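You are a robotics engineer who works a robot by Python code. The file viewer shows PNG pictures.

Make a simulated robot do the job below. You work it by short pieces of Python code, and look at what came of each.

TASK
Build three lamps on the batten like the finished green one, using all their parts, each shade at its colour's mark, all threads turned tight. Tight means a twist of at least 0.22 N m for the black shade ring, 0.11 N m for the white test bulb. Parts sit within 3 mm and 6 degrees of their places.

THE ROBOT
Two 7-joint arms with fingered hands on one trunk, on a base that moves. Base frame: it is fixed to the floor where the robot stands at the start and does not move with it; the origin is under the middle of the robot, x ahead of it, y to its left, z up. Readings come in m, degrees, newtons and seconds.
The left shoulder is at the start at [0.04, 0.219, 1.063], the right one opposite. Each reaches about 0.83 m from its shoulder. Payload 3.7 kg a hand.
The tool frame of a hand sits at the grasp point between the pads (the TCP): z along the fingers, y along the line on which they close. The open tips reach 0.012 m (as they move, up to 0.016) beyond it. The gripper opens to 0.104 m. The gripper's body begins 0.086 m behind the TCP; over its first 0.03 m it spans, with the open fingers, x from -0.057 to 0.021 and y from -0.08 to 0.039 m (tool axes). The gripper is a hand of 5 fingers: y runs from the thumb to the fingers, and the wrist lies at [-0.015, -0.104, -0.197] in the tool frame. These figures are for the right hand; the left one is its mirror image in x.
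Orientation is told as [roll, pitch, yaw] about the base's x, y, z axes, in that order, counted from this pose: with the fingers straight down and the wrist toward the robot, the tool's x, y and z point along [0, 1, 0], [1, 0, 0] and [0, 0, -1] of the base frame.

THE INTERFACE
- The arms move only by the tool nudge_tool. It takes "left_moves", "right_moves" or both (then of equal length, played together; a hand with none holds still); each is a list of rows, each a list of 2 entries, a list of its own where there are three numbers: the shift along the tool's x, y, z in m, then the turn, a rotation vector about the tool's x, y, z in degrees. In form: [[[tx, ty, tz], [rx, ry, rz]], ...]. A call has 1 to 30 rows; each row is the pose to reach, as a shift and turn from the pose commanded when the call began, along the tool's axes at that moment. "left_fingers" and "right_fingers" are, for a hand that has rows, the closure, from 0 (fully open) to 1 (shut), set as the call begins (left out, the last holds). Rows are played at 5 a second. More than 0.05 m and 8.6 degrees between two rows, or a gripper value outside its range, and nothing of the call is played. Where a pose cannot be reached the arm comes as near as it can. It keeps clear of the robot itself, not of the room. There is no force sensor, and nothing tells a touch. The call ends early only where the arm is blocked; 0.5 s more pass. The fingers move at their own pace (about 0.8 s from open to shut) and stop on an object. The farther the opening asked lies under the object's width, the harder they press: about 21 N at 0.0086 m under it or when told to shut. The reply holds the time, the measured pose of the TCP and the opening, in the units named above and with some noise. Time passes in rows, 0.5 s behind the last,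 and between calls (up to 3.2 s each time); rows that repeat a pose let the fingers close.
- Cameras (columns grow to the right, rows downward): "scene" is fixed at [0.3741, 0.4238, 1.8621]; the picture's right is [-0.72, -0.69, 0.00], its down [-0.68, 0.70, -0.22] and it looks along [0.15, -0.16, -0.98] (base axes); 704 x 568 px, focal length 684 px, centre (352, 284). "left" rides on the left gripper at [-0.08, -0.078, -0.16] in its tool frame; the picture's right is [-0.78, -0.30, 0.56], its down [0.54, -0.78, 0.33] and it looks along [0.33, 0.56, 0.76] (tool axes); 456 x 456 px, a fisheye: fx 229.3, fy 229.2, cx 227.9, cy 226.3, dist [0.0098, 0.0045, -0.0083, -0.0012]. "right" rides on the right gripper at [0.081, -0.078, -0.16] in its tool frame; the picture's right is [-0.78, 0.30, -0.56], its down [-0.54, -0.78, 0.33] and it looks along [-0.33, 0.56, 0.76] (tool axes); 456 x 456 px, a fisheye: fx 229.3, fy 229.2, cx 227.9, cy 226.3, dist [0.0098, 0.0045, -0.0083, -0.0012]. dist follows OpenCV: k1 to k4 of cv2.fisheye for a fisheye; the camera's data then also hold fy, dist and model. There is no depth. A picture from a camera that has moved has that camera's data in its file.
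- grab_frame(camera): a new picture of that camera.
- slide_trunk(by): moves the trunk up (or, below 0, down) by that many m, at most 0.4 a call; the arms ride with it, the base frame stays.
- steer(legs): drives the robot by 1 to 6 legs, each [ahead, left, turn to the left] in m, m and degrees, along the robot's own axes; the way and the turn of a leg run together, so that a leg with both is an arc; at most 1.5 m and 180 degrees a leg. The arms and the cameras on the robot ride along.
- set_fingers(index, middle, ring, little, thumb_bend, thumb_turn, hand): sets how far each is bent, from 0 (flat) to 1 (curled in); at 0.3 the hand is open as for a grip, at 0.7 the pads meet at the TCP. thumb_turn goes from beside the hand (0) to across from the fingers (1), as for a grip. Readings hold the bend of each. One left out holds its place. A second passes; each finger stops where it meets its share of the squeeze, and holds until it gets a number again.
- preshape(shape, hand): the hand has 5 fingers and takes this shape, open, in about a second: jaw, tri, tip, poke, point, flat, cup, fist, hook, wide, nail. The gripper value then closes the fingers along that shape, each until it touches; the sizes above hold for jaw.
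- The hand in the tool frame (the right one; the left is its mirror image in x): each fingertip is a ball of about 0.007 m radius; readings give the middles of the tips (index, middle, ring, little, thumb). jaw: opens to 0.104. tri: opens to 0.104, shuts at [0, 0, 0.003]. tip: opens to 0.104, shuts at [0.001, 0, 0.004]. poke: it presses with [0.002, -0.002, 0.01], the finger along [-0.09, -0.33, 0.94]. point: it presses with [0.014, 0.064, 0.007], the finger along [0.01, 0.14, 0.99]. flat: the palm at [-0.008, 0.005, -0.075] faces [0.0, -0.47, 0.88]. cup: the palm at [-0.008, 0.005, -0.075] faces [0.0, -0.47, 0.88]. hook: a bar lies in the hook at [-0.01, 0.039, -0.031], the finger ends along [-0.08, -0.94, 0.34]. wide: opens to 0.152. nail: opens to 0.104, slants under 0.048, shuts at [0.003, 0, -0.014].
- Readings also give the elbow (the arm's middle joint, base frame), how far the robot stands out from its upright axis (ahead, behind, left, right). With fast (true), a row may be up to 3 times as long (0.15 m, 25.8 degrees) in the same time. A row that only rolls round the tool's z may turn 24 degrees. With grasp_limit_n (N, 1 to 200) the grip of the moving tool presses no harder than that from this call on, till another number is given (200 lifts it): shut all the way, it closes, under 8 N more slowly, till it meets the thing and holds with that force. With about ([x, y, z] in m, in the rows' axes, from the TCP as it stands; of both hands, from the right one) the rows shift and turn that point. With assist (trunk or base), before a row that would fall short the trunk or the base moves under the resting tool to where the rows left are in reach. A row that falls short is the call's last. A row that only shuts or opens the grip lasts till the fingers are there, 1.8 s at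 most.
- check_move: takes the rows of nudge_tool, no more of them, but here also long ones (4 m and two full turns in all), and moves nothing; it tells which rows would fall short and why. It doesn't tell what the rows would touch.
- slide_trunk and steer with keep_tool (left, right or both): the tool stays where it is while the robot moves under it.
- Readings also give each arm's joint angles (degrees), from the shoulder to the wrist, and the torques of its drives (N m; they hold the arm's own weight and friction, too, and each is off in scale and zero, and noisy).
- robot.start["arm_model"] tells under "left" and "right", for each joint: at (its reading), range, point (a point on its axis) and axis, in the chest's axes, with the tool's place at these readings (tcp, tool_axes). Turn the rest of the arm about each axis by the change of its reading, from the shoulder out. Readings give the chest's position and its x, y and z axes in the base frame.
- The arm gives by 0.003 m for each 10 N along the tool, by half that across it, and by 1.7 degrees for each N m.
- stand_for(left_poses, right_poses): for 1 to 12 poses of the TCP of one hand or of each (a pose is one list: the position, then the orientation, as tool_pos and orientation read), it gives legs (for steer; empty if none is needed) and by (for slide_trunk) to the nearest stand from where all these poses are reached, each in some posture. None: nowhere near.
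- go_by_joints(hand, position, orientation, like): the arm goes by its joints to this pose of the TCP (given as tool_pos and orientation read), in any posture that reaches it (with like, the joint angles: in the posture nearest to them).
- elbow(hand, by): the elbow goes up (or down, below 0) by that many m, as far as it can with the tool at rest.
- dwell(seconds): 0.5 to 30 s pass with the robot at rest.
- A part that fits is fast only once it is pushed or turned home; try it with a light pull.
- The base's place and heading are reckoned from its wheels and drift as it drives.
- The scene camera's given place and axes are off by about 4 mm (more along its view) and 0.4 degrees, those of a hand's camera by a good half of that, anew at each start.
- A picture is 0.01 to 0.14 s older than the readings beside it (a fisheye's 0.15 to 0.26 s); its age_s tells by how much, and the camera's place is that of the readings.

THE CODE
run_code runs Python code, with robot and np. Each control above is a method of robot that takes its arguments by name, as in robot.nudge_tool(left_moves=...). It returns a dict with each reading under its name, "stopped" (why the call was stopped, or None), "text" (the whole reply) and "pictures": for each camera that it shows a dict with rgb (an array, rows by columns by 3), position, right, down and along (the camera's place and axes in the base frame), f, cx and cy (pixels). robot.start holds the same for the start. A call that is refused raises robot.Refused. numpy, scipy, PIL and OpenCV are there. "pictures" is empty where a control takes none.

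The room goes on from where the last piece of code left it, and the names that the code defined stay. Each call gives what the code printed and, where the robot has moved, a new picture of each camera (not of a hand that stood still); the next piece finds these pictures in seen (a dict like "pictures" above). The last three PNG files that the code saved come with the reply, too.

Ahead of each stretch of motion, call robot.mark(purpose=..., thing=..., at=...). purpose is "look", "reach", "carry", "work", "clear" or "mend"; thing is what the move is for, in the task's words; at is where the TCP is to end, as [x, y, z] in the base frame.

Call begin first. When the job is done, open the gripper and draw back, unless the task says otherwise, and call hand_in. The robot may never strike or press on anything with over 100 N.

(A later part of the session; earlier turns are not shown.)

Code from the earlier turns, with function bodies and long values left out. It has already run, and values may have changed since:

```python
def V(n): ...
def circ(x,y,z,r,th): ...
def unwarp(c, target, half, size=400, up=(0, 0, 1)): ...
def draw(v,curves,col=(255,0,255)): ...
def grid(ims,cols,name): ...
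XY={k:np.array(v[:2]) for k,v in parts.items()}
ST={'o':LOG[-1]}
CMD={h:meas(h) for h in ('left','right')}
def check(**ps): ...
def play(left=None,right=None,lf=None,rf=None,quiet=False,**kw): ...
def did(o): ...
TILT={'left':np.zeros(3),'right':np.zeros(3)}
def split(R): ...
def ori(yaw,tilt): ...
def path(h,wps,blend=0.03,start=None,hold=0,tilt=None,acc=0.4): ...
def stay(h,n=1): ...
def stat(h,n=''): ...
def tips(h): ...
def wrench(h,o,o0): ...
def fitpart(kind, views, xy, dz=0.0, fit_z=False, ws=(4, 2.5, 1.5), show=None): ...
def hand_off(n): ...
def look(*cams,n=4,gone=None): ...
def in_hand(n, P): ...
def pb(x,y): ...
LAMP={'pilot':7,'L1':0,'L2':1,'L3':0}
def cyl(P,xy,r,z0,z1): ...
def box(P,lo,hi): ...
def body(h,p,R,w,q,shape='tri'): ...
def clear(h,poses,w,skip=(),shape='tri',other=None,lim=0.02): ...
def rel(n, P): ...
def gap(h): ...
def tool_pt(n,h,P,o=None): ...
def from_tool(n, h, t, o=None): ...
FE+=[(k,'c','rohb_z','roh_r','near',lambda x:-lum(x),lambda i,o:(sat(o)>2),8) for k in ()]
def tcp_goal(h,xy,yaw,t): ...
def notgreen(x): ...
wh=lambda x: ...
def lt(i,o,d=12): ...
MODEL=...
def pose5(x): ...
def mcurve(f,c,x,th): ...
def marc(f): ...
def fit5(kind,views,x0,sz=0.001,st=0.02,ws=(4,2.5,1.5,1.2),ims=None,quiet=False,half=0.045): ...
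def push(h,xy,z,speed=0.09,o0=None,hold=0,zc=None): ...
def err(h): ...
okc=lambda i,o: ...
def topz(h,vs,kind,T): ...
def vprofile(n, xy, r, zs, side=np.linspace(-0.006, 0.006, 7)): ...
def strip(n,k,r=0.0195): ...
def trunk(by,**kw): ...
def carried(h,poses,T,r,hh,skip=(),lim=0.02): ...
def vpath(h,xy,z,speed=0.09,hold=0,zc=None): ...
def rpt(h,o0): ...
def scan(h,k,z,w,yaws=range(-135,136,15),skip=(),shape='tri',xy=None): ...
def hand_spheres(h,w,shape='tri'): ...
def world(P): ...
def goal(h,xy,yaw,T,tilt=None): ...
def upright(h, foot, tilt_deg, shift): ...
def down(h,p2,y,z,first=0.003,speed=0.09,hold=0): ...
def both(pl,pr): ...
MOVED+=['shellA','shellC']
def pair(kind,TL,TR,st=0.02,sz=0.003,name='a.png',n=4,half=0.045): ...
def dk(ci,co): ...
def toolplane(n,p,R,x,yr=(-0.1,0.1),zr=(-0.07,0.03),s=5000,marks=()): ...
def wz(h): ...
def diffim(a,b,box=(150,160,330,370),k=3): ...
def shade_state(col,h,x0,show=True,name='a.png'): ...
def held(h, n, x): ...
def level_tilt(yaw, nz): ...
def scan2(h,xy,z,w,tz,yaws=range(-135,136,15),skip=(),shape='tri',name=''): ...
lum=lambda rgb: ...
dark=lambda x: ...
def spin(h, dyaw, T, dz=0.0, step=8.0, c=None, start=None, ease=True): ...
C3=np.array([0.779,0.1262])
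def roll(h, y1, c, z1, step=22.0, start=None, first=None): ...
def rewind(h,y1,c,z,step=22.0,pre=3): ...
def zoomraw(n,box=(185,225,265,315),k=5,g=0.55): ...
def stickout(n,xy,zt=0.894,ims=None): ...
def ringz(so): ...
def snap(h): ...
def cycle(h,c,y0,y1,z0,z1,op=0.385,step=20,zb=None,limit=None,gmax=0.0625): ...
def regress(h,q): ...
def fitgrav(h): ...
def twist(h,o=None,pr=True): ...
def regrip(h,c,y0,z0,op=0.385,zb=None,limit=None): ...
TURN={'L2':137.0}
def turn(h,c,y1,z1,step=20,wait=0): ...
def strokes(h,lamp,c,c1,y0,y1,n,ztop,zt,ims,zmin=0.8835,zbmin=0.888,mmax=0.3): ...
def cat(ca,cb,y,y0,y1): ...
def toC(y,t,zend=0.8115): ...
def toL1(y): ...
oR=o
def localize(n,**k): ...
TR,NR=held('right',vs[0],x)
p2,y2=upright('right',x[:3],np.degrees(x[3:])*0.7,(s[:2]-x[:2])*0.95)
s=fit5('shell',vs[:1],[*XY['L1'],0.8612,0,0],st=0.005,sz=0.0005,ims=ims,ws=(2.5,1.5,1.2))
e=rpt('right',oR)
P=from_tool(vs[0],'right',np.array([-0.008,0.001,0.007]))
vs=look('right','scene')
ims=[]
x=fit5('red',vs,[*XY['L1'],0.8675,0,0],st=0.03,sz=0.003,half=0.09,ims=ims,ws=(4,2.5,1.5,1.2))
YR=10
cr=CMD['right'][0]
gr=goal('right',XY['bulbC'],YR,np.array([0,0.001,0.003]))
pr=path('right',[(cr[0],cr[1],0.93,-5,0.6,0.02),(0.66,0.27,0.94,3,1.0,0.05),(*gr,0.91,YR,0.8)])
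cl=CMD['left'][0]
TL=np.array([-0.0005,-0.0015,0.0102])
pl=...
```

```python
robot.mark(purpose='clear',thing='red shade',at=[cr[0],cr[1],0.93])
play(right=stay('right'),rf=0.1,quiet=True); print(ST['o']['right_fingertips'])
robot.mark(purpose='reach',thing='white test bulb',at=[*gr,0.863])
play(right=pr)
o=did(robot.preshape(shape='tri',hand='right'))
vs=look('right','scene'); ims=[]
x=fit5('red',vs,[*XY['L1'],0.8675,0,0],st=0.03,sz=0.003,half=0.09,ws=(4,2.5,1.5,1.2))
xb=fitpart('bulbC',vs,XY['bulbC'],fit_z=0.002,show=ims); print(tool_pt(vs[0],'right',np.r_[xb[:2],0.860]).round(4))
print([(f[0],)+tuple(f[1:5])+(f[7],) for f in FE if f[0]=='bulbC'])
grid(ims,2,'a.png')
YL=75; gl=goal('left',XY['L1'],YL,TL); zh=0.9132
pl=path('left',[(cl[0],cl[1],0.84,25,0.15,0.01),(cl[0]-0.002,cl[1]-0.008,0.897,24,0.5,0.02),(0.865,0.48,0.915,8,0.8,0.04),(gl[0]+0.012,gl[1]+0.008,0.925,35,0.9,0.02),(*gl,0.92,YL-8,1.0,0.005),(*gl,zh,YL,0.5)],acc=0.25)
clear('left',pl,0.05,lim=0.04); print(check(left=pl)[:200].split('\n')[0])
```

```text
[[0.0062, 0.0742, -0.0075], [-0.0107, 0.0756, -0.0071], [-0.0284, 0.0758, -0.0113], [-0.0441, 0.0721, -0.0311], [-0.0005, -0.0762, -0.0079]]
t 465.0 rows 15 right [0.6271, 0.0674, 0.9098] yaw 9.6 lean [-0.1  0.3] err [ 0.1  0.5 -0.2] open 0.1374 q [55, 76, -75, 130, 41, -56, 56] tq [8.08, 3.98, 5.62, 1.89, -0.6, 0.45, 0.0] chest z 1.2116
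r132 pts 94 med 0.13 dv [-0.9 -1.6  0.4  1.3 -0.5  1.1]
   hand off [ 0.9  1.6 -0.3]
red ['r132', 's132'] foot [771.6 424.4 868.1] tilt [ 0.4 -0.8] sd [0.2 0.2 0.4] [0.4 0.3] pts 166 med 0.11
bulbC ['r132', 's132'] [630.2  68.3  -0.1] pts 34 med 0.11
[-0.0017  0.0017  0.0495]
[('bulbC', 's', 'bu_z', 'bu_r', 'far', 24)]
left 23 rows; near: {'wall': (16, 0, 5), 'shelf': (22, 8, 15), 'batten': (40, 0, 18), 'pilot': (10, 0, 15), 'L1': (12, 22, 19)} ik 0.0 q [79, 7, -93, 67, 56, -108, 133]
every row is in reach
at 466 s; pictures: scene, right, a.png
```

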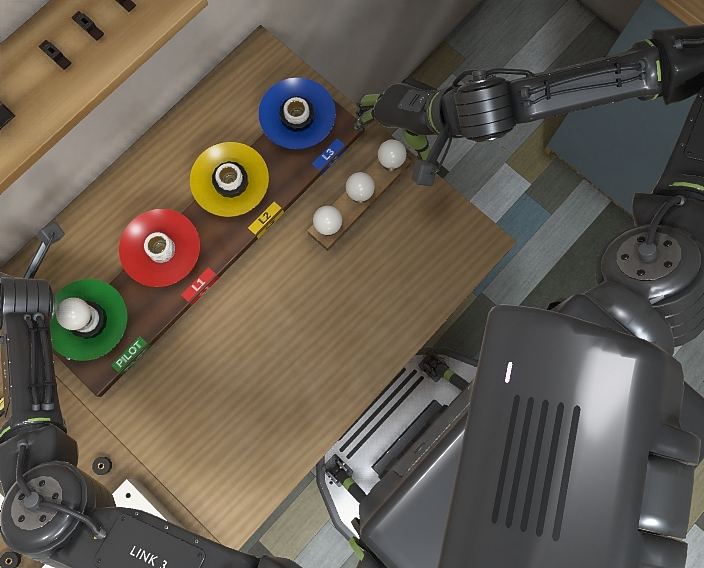

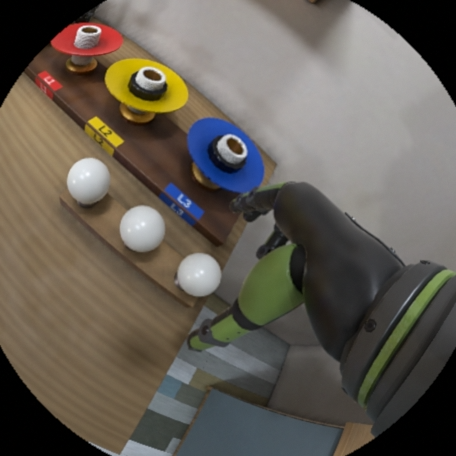

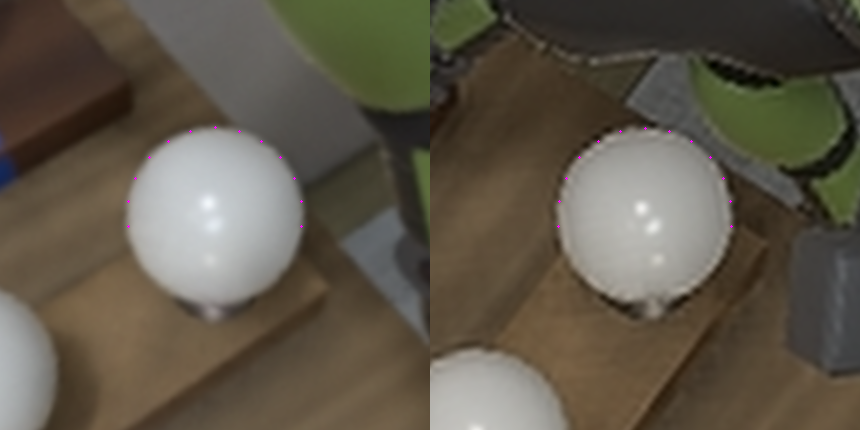

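```python
P=rel(vs[0],np.r_[xb[:2],0.860]); gr=P[:2]-(ori(YR,np.zeros(3))@np.array([0,0.0005,0.003]))[:2]-err('right')[:2]*0.5; print(gr,CMD['right'][0])
pr=path('right',[(*gr,0.895,YR,0.2,0.006),(*gr,0.8635,YR,0.2)],acc=0.2)
robot.mark(purpose='carry',thing='black shade ring',at=[*gl,zh])
play(left=pl,right=pr,rf=0.42); oL=ST['o']
vs=look('right'); xb=fitpart('bulbC',vs,xb[:2]); print('bulb in tool',tool_pt(vs[0],'right',np.r_[xb[:2],0.860]).round(4))
robot.mark(purpose='reach',thing='white test bulb',at=[*gr,0.8635])
play(right=stay('right'),rf=1.0,grasp_limit_n=10,quiet=True); print(tips('right'),gap('right'))
vs=look('left','right','scene'); ims=[]
P=from_tool(vs[0],'left',TL); print(P,tips('left'))
xa=fit5('ring',vs[:1]+vs[2:],[*P,0,0],st=0.02,sz=0.001,ims=ims); print(held('left',vs[0],xa))
s=fit5('shell',vs[:1],[*XY['L1'],0.8612,0,0],st=0.005,sz=0.0005,ws=(2.5,1.5,1.2),ims=ims)
ims.append(draw(unwarp(V(vs[1]),np.r_[XY['L1'],0.90],0.045,430),[mcurve(f,V(vs[1]),xa,marc(f)) for f in MODEL['ring']]+[circ(*XY['L1'],0.894,0.0195,np.linspace(0,6.28,30))]))
grid(ims,2,'a.png')
```

```text
[0.6285 0.066 ] [0.627  0.0669 0.91  ]
t 470.9 rows 23 left [0.7708, 0.4262, 0.913] yaw 74.8 lean [0.1 0.1] err [-1.3  1.2 -0.2] open 0.0427 q [79, 8, -92, 68, 55, -109, 133] tq [14.0, -0.03, 4.48, 0.69, -0.5, -0.81, 0.04] chest z 1.21
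t 470.9 rows 23 right [0.6282, 0.0671, 0.8623] yaw 10.0 lean [-0.1  0.3] err [-0.3  1.1 -1.2] open 0.0596 q [49, 74, -77, 126, 33, -52, 59] tq [8.12, 5.18, 5.31, 1.78, -0.5, 0.45, 0.01] chest z 1.21
r133 pts 85 med 0.12 dv [-0.3 -0.6 -0.3 -1.   1.9 -0. ]
   hand off [0.1 0.7 0.3]
bulbC ['r133'] [629.8  68.4   0. ] pts 8 med 0.1
bulb in tool [0.0007 0.0016 0.0028]
[[0.009, 0.0265, 0.0048], [-0.0089, 0.0267, 0.0044], [-0.0002, -0.0279, 0.0038]] (np.float64(0.0545), np.float64(-0.0006500000000000013))
l134 pts 29 med 0.17 dv [-1.2 -1.1  0.6  2.8  0.2 -0.4]
   hand off [-0.1  1.6  0.6]
r134 pts 85 med 0.12 dv [-0.3 -0.9 -0.4  0.1  2.1  0.1]
   hand off [0.2 0.9 0.5]
[0.7712 0.4264 0.9034] [[-0.0094, 0.0293, 0.0042], [0.0091, 0.0282, 0.0038], [0.0002, -0.0321, 0.0032]]
ring ['l134', 's134'] foot [771.5 426.2 903.5] tilt [0.1 0.3] sd [0.3 0.5 0.8] [1.1 1. ] pts 24 med 0.23
(array([-0.0009, -0.0017,  0.0102]), array([-0.0044, -0.0016, -1.    ]))
shell ['l134'] foot [771.8 424.5 861.2] tilt [-0. -0.] sd [0.5 0.5 0.5] [0.3 0.3] pts 13 med 0.23
at 472 s; pictures: scene, right, left, a.png
```

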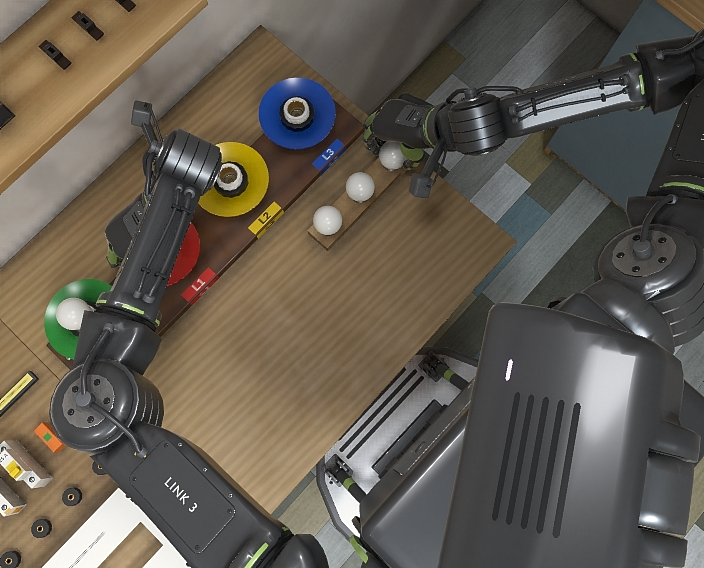

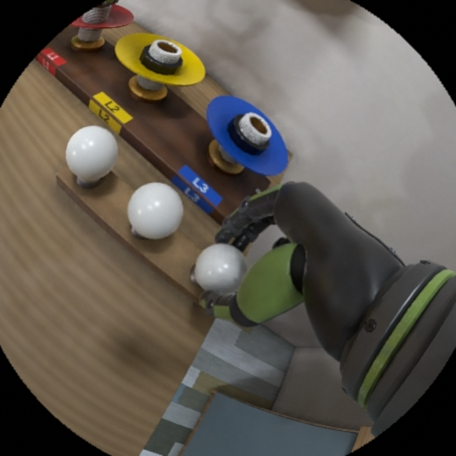

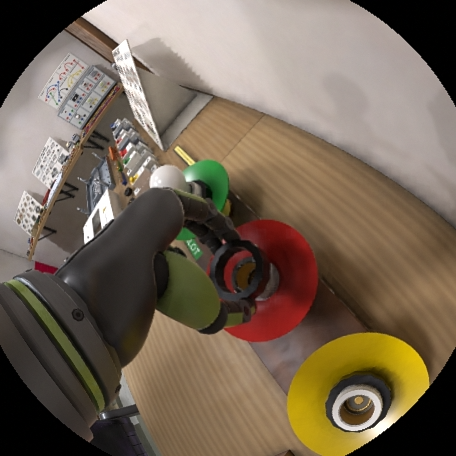

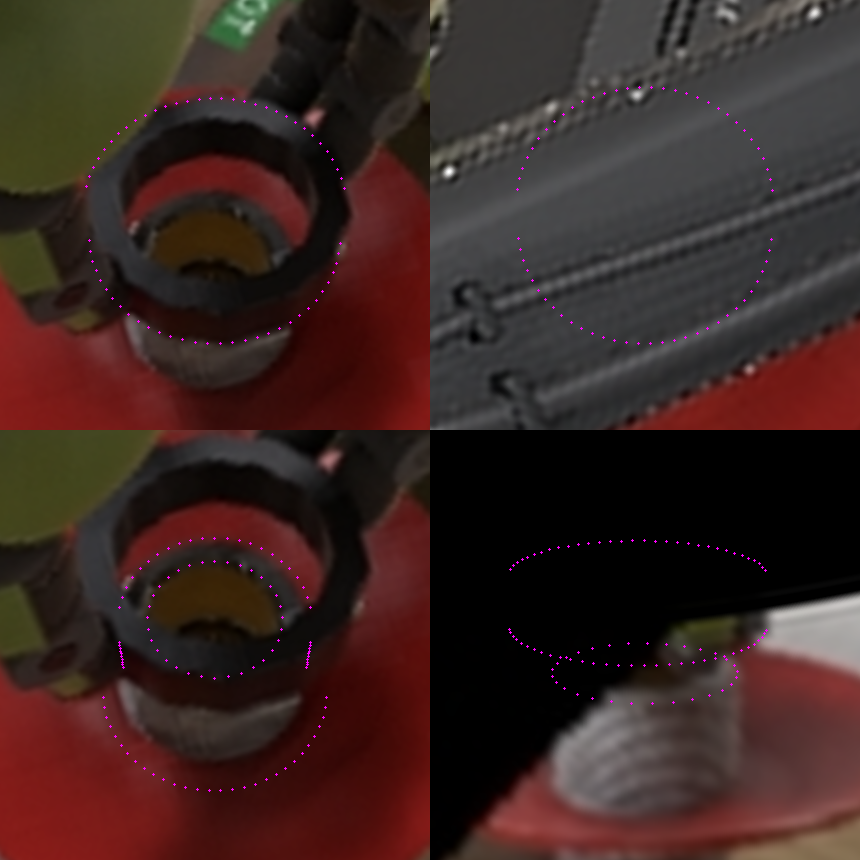

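```python
MOVED.append('bulbC')
TB=np.array([0.0005,-0.0005,0.0028]); cr=CMD['right'][0]
YR=110; gr=np.array([0.779,0.1262])-(ori(YR,np.zeros(3))@TB)[:2]
pr=path('right',[(cr[0],cr[1],0.895,10,0.2,0.01),(cr[0]+0.01,cr[1]+0.003,0.96,25,0.6,0.03),(gr[0]-0.015,gr[1]-0.006,0.978,95,1.0,0.02),(*gr,0.965,YR,0.5)],acc=0.25)
clear('right',pr,0.045,lim=0.05); carried('right',pr,TB+[0,0,0.058],0.013,0.03,lim=0.04); print(check(right=pr)[:200].split('\n')[0])
for z in (0.945,0.932):
    scan2('right',XY['L3'],z,0.06,0.15,skip=('L3','batten'),name='L3')
    scan2('right',XY['L2'],z,0.06,0.15,skip=('L2','batten'),name='L2')
    scan2('left',XY['L1'],z,0.06,0.15,skip=('L1','batten'),name='L1')
```

```text
right 22 rows; near: {'rack': (39, 0, 0), 'bulbB': (39, 0, 0)} ik 0.0 q [78, 29, -71, 47, 110, -94, -92]
  load near: {'rack': (0, 0), 'bulbB': (39, 4), 'L3': (9, 21)}
every row is in reach
right L3 tz 0.15 -120:-27(shelf,3) -105:-5(shelf,4) -90:-5(shelf,5) -75:-4(shelf,5) -60:10(shelf,8) -45:38(shelf,14) -30:68(shelf,14) -15:94(L2,14) 0:96(L2,14) 15:87(L2,14) 30:80(L2,14) 45:74(L2,14) 60:70(L2,14) 75:69(L2,13) 90:70(L2,12) 105:69(L2,11) 120:70(shelf,10)
right L2 tz 0.15 -105:-5(shelf,3) -90:-5(shelf,4) -75:-4(shelf,5) -60:10(shelf,6) -45:38(shelf,10) -30:68(shelf,14) -15:86(L3,14) 0:94(L3,14) 15:88(L1,14) 30:80(L1,14) 45:74(shelf,14) 60:55(shelf,14) 75:29(shelf,14) 90:1(shelf,13) 105:-25(shelf,13) 120:-48(shelf,12)
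left L1 tz 0.15 -135:-52(shelf,11) -120:-52(shelf,11) -105:-29(shelf,12) -90:-3(shelf,13) -75:24(shelf,14) -60:51(shelf,14) -45:72(shelf,14) -30:79(L2,14) -15:86(L2,14) 0:84(pilot,14) 15:80(pilot,14) 30:73(shelf,14) 45:43(shelf,10) 60:14(shelf,6) 75:-3(shelf,5) 90:-5(shelf,4) 105:-5(shelf,3)
right L3 tz 0.15 -135:-38(shelf,3) -120:-24(shelf,3) -105:-1(shelf,4) -90:7(shelf,5) -75:8(shelf,6) -60:19(shelf,9) -45:43(shelf,14) -30:72(shelf,14) -15:87(L2,14) 0:89(L2,14) 15:80(L2,14) 30:72(L2,14) 45:65(L2,14) 60:61(L2,14) 75:59(L2,13) 90:60(L2,12) 105:59(L2,11) 120:61(L2,11)
right L2 tz 0.15 -105:1(shelf,4) -90:7(shelf,5) -75:8(shelf,5) -60:19(shelf,6) -45:44(shelf,11) -30:71(L3,14) -15:78(L3,14) 0:87(L3,14) 15:80(L1,14) 30:72(L1,14) 45:66(L1,14) 60:56(shelf,14) 75:30(shelf,14) 90:3(shelf,13) 105:-22(shelf,13) 120:-38(shelf,13)
left L1 tz 0.15 -135:-39(shelf,13) -120:-39(shelf,11) -105:-25(shelf,12) -90:-1(shelf,13) -75:25(shelf,14) -60:51(shelf,14) -45:65(L2,14) -30:71(L2,14) -15:79(L2,14) 0:79(pilot,14) 15:75(pilot,14) 30:71(pilot,14) 45:48(shelf,11) 60:23(shelf,7) 75:8(shelf,5) 90:7(shelf,4) 105:5(shelf,4) 120:-19(shelf,3)
at 472 s; pictures: scene
```

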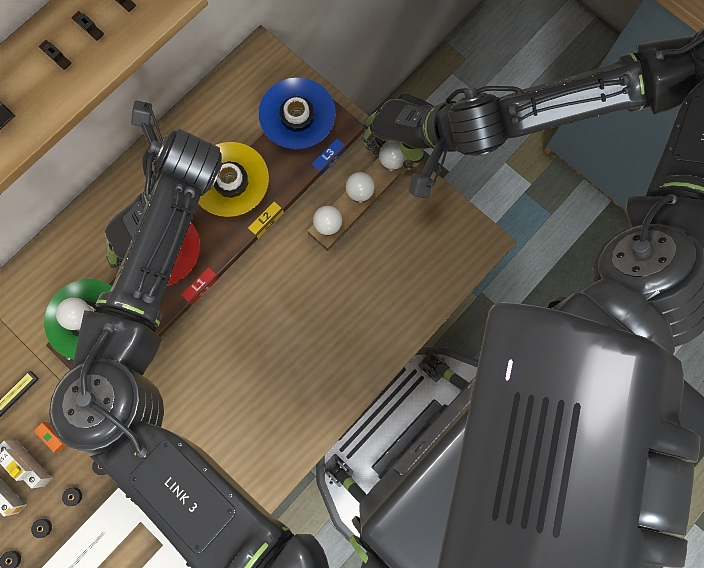

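```python
gl=CMD['left'][0][:2]+[-0.0012,-0.0016]
pl=down('left',np.r_[gl,CMD['left'][0][2]],YL,0.899,first=0.003,speed=0.07)
robot.mark(purpose='carry',thing='white test bulb and black shade ring',at=[*gr,0.965])
play(left=pl,right=stay('right',2)+pr,quiet=True); e=rpt('left',oL); stat('right'); print(tips('right'),gap('right')); oR=ST['o']
if e<0.002:
    play(left=vpath('left',gl,0.887,0.08),quiet=True); rpt('left',oL)
vs=look('left','right','scene'); ims=[]
stickout(vs[0],XY['L1'],zt=0.894,ims=ims); print(tips('left'),gap('left'))
P=from_tool(vs[1],'right',TB); print(P)
ims+=[draw(unwarp(V(n),np.r_[XY['L3'],0.925],0.06,400),[]) for n in vs]
grid(ims,4,'a.png')
```

```text
left t 477.8 at [0.7711, 0.4241, 0.8992] err [0.2 0.7 0.2] lean [0.1 0.1] F [ 1.2 -2.4 -0.4] gap [ 0.0605 -0.0018]
t 477.8 rows  right [0.7797, 0.1268, 0.966] yaw 109.9 lean [-0.  -0.3] err [ 0.4 -0.   1. ] open 0.037 q [77, 30, -70, 49, 110, -94, -92] tq [17.88, 1.04, 4.73, 1.73, 0.74, 0.04, -0.01] chest z 1.2125
[[0.0089, 0.0251, 0.004], [-0.0091, 0.0249, 0.0036], [-0.0002, -0.0279, 0.0038]] (np.float64(0.0529), np.float64(-0.00145))
  left t 478.8 at [0.7694, 0.4237, 0.8906] err [-1.5  0.3  3.6] lean [ 0.1 -0. ] F [ 3.9 -4.4  2.5] gap [ 0.0604 -0.0017]
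l135 pts 10 med 0.08 dv [-1.1 -1.6 -0.   4.8 -3.1  1.3]
   hand off [0.4 1.5 1.2]
r135 pts 109 med 0.15 dv [ 2.5 -1.6  2.3 -0.1  1.3  0.9]
   hand off [0.7 3.6 0.2]
l135 sleeve stands out -2.12 mm pts 25 axis [770.4 423.8]
[[-0.0094, 0.0293, 0.0042], [0.0077, 0.0276, 0.0035], [-0.001, -0.0319, 0.0032]] (np.float64(0.06035), np.float64(-0.001724999999999999))
[0.7799 0.13   0.9636]
at 479 s; pictures: scene, right, left, a.png
```

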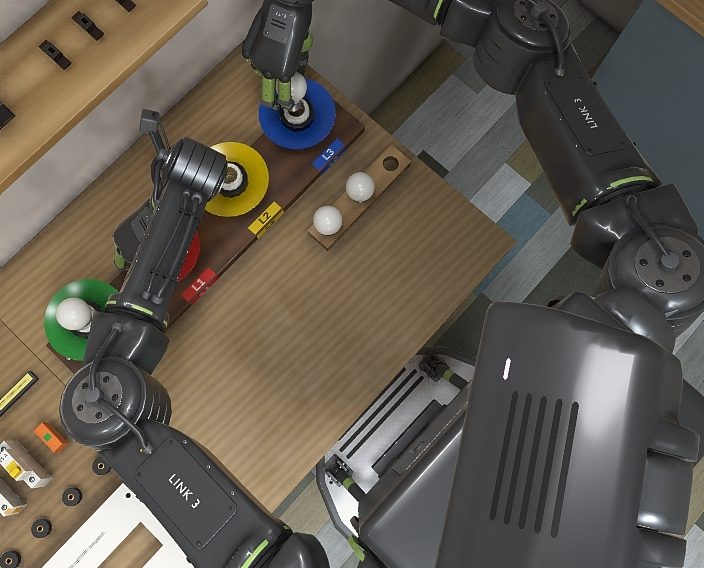

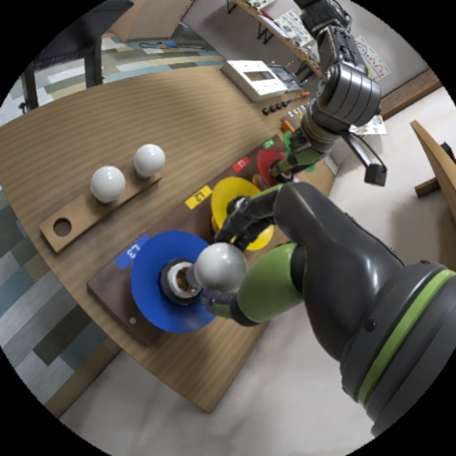

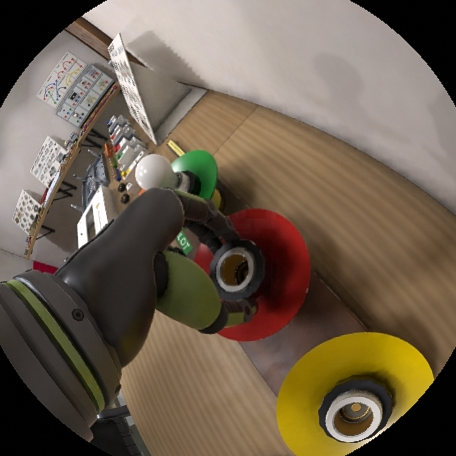

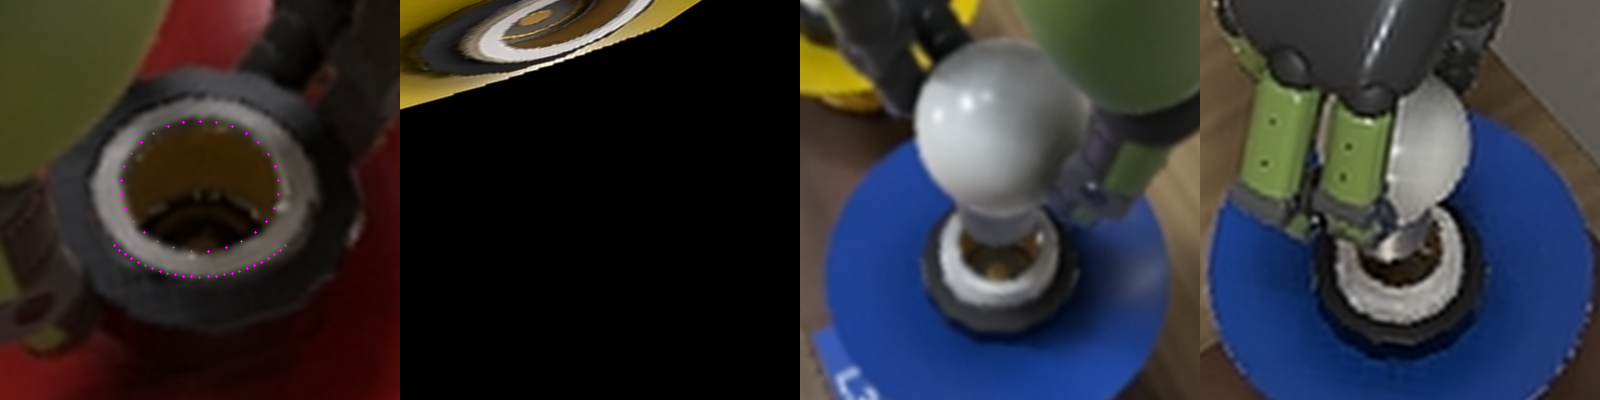

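```python
C1a=np.array([0.7703,0.4235]); C1b=np.array([0.7745,0.4222])
p=roll('left',-85,C1b,0.886,step=10); clear('left',p,0.05,lim=0.04,skip=('L1',)); print(check(left=p)[:80].split('\n')[0])
robot.mark(purpose='work',thing='black shade ring',at=[*XY['L1'],0.888])
turn('left',C1b,-85,0.886,step=10); TURN['L1']=160.0
vs=look('left','right','scene'); ims=[]
stickout(vs[0],XY['L1'],zt=0.894,ims=ims); print(tips('left'),gap('left'))
ims+=[draw(unwarp(V(n),np.r_[XY['L3'],0.925],0.06,400),[]) for n in vs]
grid(ims,4,'a.png')
```

```text
left 17 rows; near: {'shelf': (29, 16, 15), 'L2': (38, 15, 1)} ik 0.0 q [78, 29, -95, 65, 118, -54, -62]
every row is in reach
t 482.5 gap [ 0.0591 -0.0011] err [0.7 0.1 1.9] yaw -84.7 tq [0.39, -0.65, -0.06] tips x [-0.0094  0.0081  0.001 ] 
   t 482.5 yaw -85 F [ 2.5 -2.9  1.4] M [ 0.04 -0.01  0.12] sdMz 0.10 d7 0.05
l136 pts 15 med 0.26 dv [-0.4 -2.2  0.1  4.2 -1.3 -2.6]
   hand off [-0.7 -2.   0.9]
r136 pts 102 med 0.13 dv [ 2.4 -2.1  2.5 -2.3 -0.6 -0.7]
   hand off [0.2 4.1 0.1]
l136 sleeve stands out 3.42 mm pts 25 axis [772.8 420.2]
[[-0.0094, 0.0293, 0.0042], [0.0081, 0.0277, 0.0028], [0.001, -0.0306, 0.0032]] (np.float64(0.0591), np.float64(-0.0010500000000000006))
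at 483 s; pictures: scene, left, a.png
```

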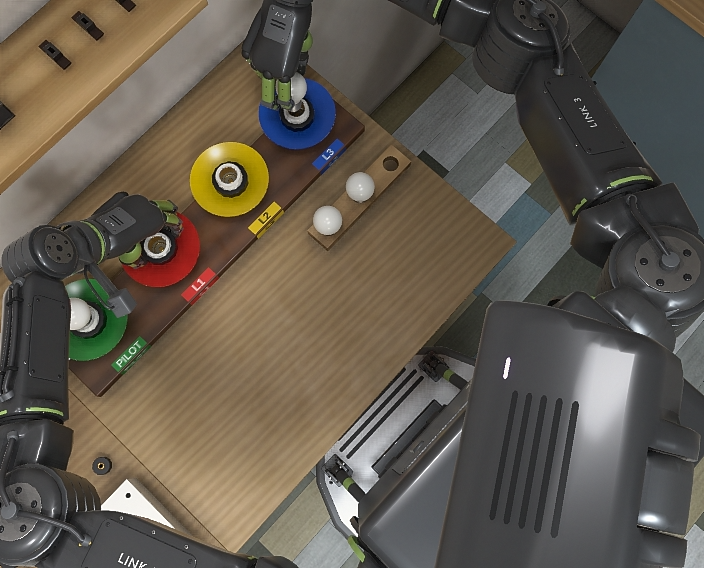

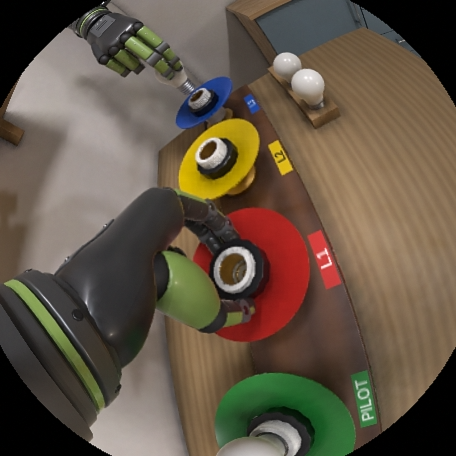

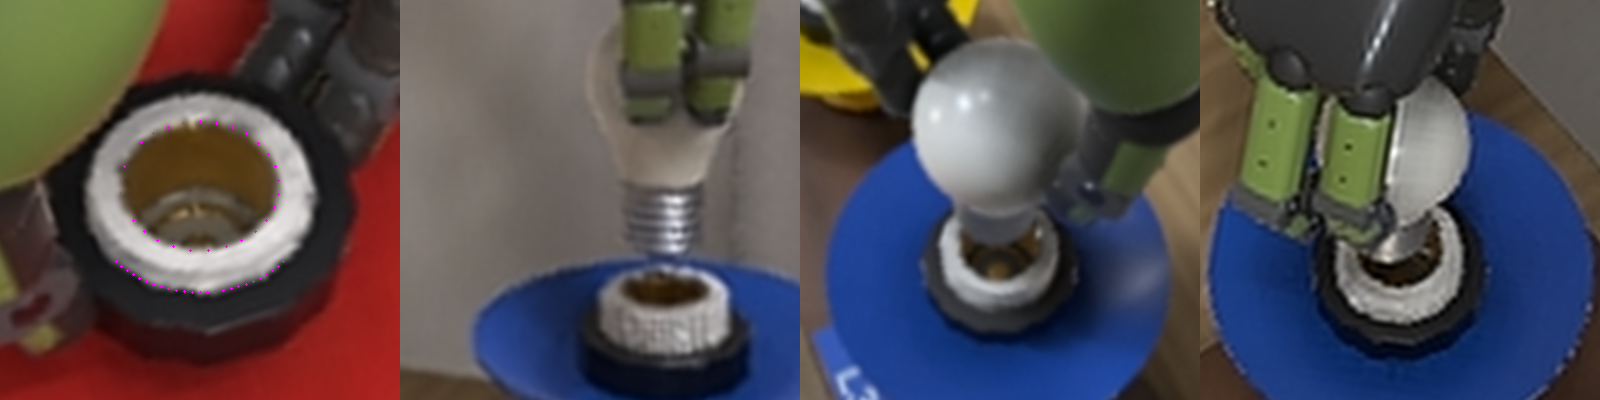

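```python
import inspect
print(stat('left'), stat('right'))
```

```text
t 482.5 rows  left [0.7752, 0.4223, 0.8879] yaw -84.7 lean [-0.3  0.5] err [0.7 0.1 1.9] open 0.0431 q [78, 29, -93, 66, 116, -54, -60] tq [12.0, 2.93, 3.99, 0.55, 0.39, -0.65, -0.06] chest z 1.2134
t 482.5 rows  right [0.7793, 0.1272, 0.966] yaw 109.8 lean [-0.1 -0.1] err [0.  0.4 1. ] open 0.037 q [77, 30, -70, 49, 110, -94, -92] tq [17.79, 0.4, 4.8, 1.04, 0.76, 0.0, 0.02] chest z 1.2134
None None
at 483 s; pictures: none, as the robot has not moved
```

```python
robot.mark(purpose='carry',thing='white test bulb',at=[0.779,0.1262,0.945])
print(CMD['right'][0],C3)
cB=np.array([0.7790,0.1260])
play(right=down('right',np.r_[cB,0.965],110,0.947,first=0.003,speed=0.1),quiet=True)
rpt('right',oR); twist('right')
vs=look('right','left','scene')
ims=[]
print(vs)
from PIL import Image
Image.fromarray(np.hstack([np.asarray(unwarp(V(vs[0]),np.r_[0.7786,0.1287,0.92],0.07,500)),np.asarray(unwarp(V(vs[1]),np.r_[0.7786,0.1287,0.92],0.07,500))])).save('/tmp/a.png')
```

```text
[0.7793 0.1268 0.965 ] [0.779  0.1262]
  right t 484.0 at [0.7786, 0.1271, 0.9486] err [-0.4  1.1  1.6] lean [-0.1 -0.1] F [ 2.2 -0.7  2.7] gap [ 0.0529 -0.0014]
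   t 484.0 yaw 110 F [ 0.4 -0.7  2.2] M [-0.07  0.12  0.03] sdMz 0.10 d7 0.07
r137 pts 102 med 0.12 dv [ 3.  -1.2  0.5 -1.9  2.7 -0.2]
   hand off [1.  2.6 1.7]
l137 pts 115 med 0.19 dv [ 1.6  0.4 -1.7  2.6 -2.4 -1.3]
   hand off [-1.8  1.6  0.3]
['r137', 'l137', 's137']
Traceback (most recent call last):
  File "code194", line 10, in <module>
    Image.fromarray(np.hstack([np.asarray(unwarp(V(vs[0]),np.r_[0.7786,0.1287,0.92],0.07,500)),np.asarray(unwarp(V(vs[1]),np.r_[0.7786,0.1287,0.92],0.07,500))])).save('/tmp/a.png')
    ~~~~~~~~~~~~~~~^^^^^^^^^^^^^^^^^^^^^^^^^^^^^^^^^^^^^^^^^^^^^^^^^^^^^^^^^^^^^^^^^^^^^^^^^^^^^^^^^^^^^^^^^^^^^^^^^^^^^^^^^^^^^^^^^^^^^^^^^^^^^^^^^^^^^^^^^^^^^^
TypeError: Cannot handle this data type: (1, 1), |O
at 484 s; pictures: scene, right
```

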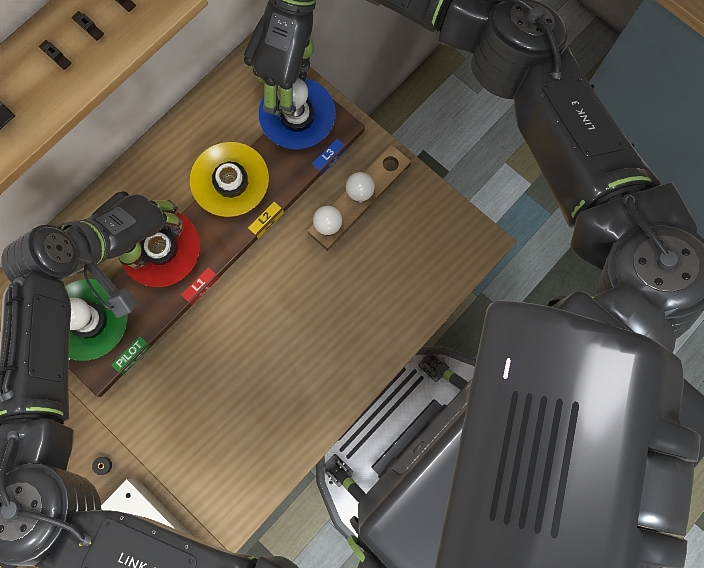

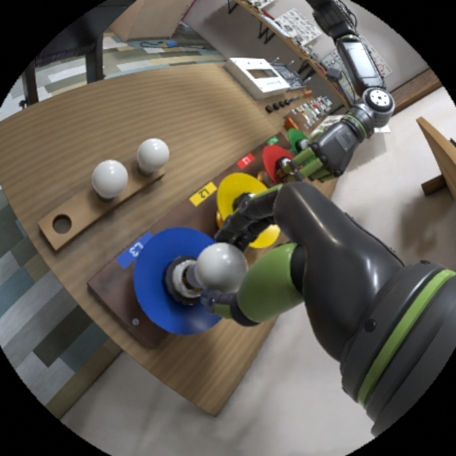

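```python
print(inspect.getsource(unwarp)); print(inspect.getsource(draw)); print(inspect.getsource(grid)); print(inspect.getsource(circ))
P3=np.r_[0.7786,0.1287,0.92]
grid([draw(unwarp(V(n),P3,0.07,500),[]) for n in vs]) 
```

```text
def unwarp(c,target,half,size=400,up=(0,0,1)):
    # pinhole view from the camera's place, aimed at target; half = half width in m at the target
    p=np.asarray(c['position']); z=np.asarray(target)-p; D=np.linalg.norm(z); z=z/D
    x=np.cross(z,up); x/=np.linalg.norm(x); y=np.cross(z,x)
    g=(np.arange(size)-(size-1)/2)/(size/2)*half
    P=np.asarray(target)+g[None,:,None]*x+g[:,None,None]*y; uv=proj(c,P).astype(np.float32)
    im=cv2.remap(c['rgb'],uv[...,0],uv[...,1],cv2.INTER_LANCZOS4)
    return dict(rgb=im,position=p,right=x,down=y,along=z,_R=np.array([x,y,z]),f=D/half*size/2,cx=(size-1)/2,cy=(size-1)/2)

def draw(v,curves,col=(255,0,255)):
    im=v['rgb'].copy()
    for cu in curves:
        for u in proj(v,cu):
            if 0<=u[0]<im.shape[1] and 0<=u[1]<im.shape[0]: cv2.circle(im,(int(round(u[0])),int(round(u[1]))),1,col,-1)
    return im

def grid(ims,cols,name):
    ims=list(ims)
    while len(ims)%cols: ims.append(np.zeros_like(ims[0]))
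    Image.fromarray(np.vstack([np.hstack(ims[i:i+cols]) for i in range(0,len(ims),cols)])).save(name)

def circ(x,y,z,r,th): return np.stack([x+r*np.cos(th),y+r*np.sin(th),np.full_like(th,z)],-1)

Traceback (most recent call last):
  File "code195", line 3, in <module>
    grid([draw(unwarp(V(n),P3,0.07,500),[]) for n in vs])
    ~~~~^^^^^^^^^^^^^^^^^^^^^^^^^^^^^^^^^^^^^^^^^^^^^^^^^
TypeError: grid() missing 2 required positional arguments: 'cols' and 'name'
at 484 s; pictures: none, as the robot has not moved
```

```python
grid([draw(unwarp(V(n),P3,0.07,500),[]) for n in vs],3,'/tmp/a.png')
```

```text
at 484 s; pictures: a.png
```

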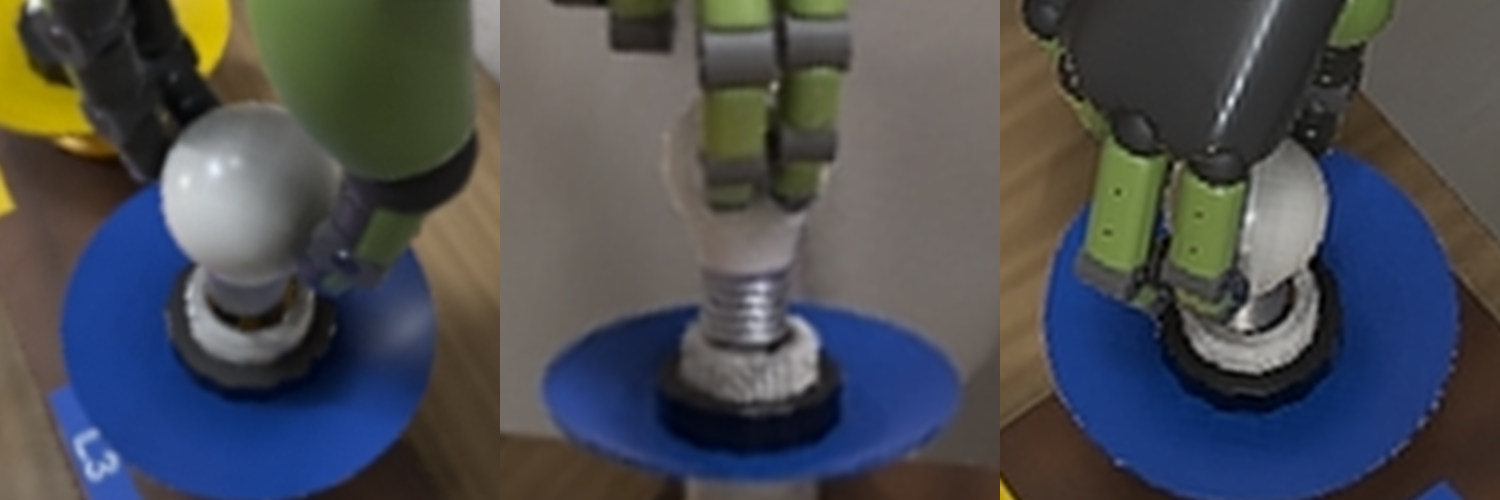

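```python
robot.mark(purpose='carry',thing='white test bulb',at=[0.779,0.126,0.939])
play(right=vpath('right',cB,0.939,speed=0.06),quiet=True)
rpt('right',oR); twist('right')
vs=look('right','left','scene')
grid([draw(unwarp(V(n),P3,0.07,500),[]) for n in vs],3,'/tmp/a.png')
```

```text
right t 485.3 at [0.7784, 0.1261, 0.939] err [-0.6  0.1  0. ] lean [0.1 0. ] F [ 1.4 -1.9 -0.8] gap [ 0.0532 -0.001 ]
   t 485.3 yaw 110 F [-0.4 -1.7 -1. ] M [0.06 0.1  0.12] sdMz 0.10 d7 -0.04
r138 pts 102 med 0.12 dv [ 2.2 -1.   1.8 -1.1  2.3 -2.1]
   hand off [0.9 2.9 0.2]
l138 pts 116 med 0.17 dv [ 1.6  0.3 -1.6  2.3 -2.3 -1.3]
   hand off [-1.8  1.5  0.2]
at 485 s; pictures: scene, right, a.png
```

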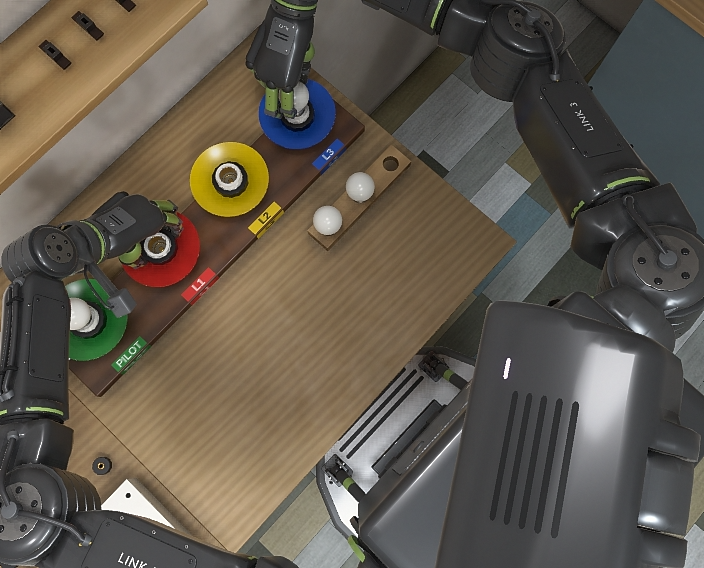

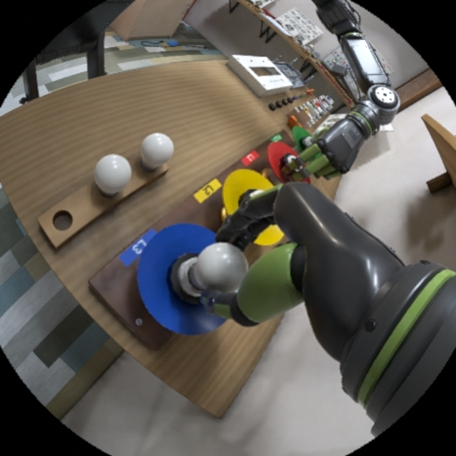

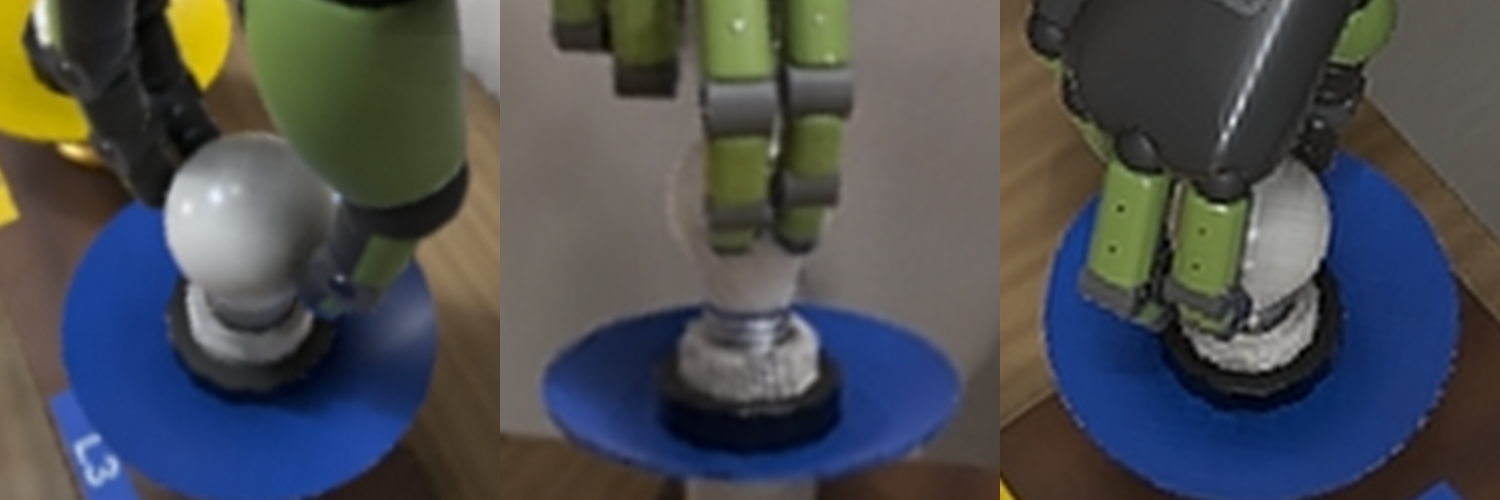

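```python
robot.mark(purpose='carry',thing='white test bulb',at=[0.779,0.126,0.935])
play(right=vpath('right',cB,0.935,speed=0.05),quiet=True)
rpt('right',oR); twist('right')
vs=look('right','left','scene')
grid([draw(unwarp(V(n),P3,0.07,500),[]) for n in vs],3,'/tmp/a.png')
```

```text
right t 486.1 at [0.7785, 0.1261, 0.9374] err [-0.5  0.1  2.4] lean [ 0.2 -0.2] F [-4.4 -1.1  6.4] gap [ 0.0526 -0.0013]
   t 486.1 yaw 110 F [-0.8 -1.4  5.1] M [-0.2   0.01  0.08] sdMz 0.10 d7 0.07
r139 pts 81 med 0.14 dv [ 2.6 -2.   2.6 -1.3  0.   0.5]
   hand off [0.5 4.2 0.1]
l139 pts 115 med 0.18 dv [ 1.5  0.2 -1.7  1.9 -1.9 -1.5]
   hand off [-1.7  1.4  0.4]
at 486 s; pictures: scene, a.png
```

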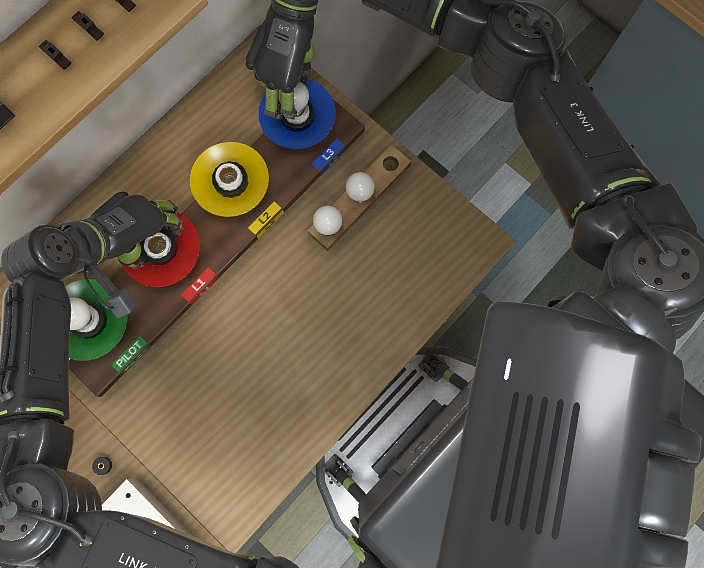

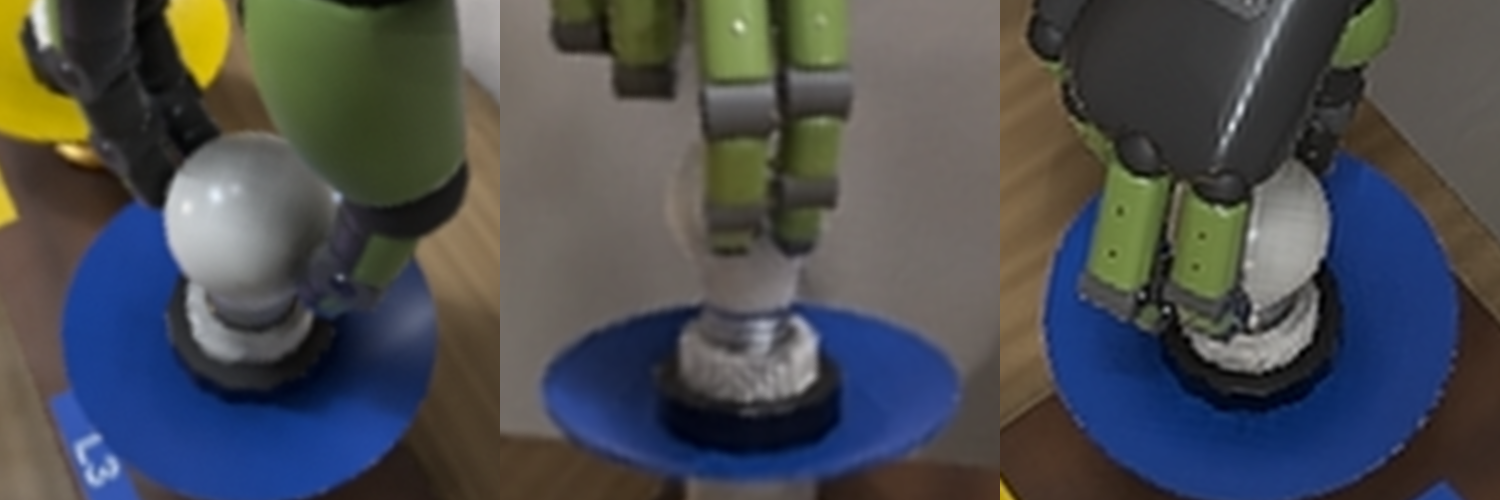

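```python
def rturn(h,c,y1,z1,step=20,wait=0):
    rows=roll(h,y1,c,z1,step=step); p0=CMD[h][0]; y0=split(CMD[h][1])[0]
    return stay(h,wait)+[(np.r_[p0[:2]+(c-p0[:2])*(split(R)[0]-y0)/(y1-y0),p[2]],R) for p,R in rows]
def rback(h,c,y0,z0,zb=None,pre=2,step=23):
    zb=z0 if zb is None else zb; p,R=CMD[h]; a=(np.r_[p[:2],zb],R); y1=split(R)[0]
    rows=roll(h,y0,c,zb,step=step,start=a)
    rows=[(np.r_[p[:2]+(c-p[:2])*(split(Q)[0]-y1)/(y0-y1),q[2]],Q) for q,Q in rows]
    out=[a]*pre+rows
    if zb-z0>0.0005: out+=[(np.r_[c,z0],out[-1][1])]
    return out
pl=rback('left',C1a,75,0.8894); pr=rturn('right',cB,-50,0.9335,step=18)
print(len(pl),len(pr))
clear('left',pl,0.07,other=pr,skip=('L1',),lim=0.05); clear('right',pr,0.05,other=pl,skip=('L3',),lim=0.05)
check(**both(pl,pr))
```

```text
10 10
left 10 rows; near: {'shelf': (27, 0, 15), 'pilot': (32, 9, 4), 'L2': (32, 0, 1), 'other arm': (20, 9, 15)} ik 0.0 q [78, 6, -96, 66, 57, -105, 135]
right 10 rows; near: {'shelf': (34, 9, 23), 'other arm': (20, 9, 23)} ik 0.0 q [69, 32, -75, 91, 36, -103, 101]
at 486 s; pictures: scene
```

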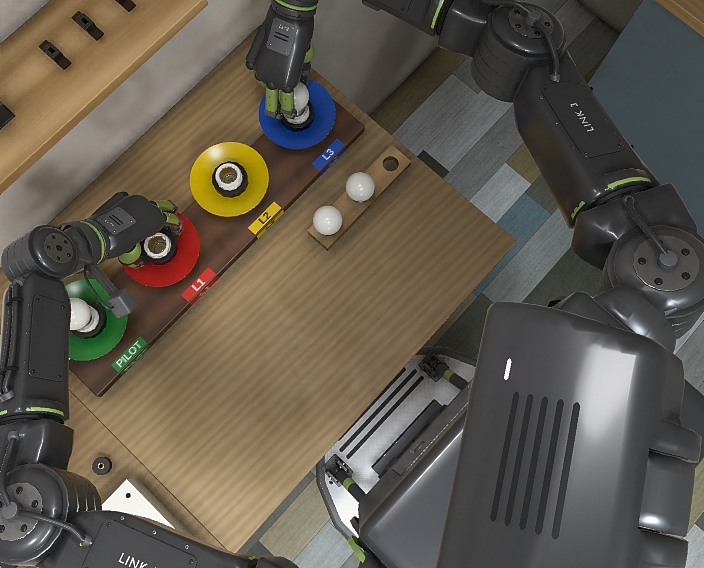

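```python
robot.mark(purpose='work',thing='black shade ring',at=[C1b[0],C1b[1],0.888])
g=regrip('left',C1a,75,0.8894,op=0.39,zb=0.8894)
pl=rturn('left',C1b,-88,0.8883,step=20); pr=rturn('right',cB,-50,0.9335,step=18)
print(len(pl),len(pr))
clear('left',pl,0.07,other=pr,skip=('L1',),lim=0.08); clear('right',pr,0.05,other=pl,skip=('L3',),lim=0.08)
print(check(**both(pl,pr)))
rpt('right',oR)
```

```text
grip [ 0.0621 -0.0016] err [-1.   0.4  0. ]
10 10
left 10 rows; near: {'shelf': (24, 9, 15), 'batten': (56, 9, 0), 'pilot': (34, 0, 4), 'L2': (31, 9, 4)} ik 0.0 q [81, 28, -99, 63, 124, -55, -67]
right 10 rows; near: {'shelf': (34, 9, 23), 'L2': (67, 1, 0)} ik 0.0 q [72, 32, -79, 91, 39, -102, 103]
every row is in reach
left fingertips at the last pose, as now bent (base frame): [[0.766, 0.392, 0.885], [0.783, 0.395, 0.885], [0.798, 0.431, 0.95], [0.809, 0.432, 0.956], [0.774, 0.455, 0.886]]
right fingertips at the last pose, as now bent (base frame): [[0.801, 0.113, 0.93], [0.788, 0.101, 0.931], [0.756, 0.114, 0.999], [0.746, 0.107, 1.005], [0.761, 0.148, 0.931]]
  right t 490.7 at [0.7789, 0.1253, 0.9358] err [-0.1 -0.7  0.8] lean [-0.1 -0.1] F [-8.4  0.3  5.5] gap [ 0.053  -0.0021]
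at 491 s; pictures: scene, left
```

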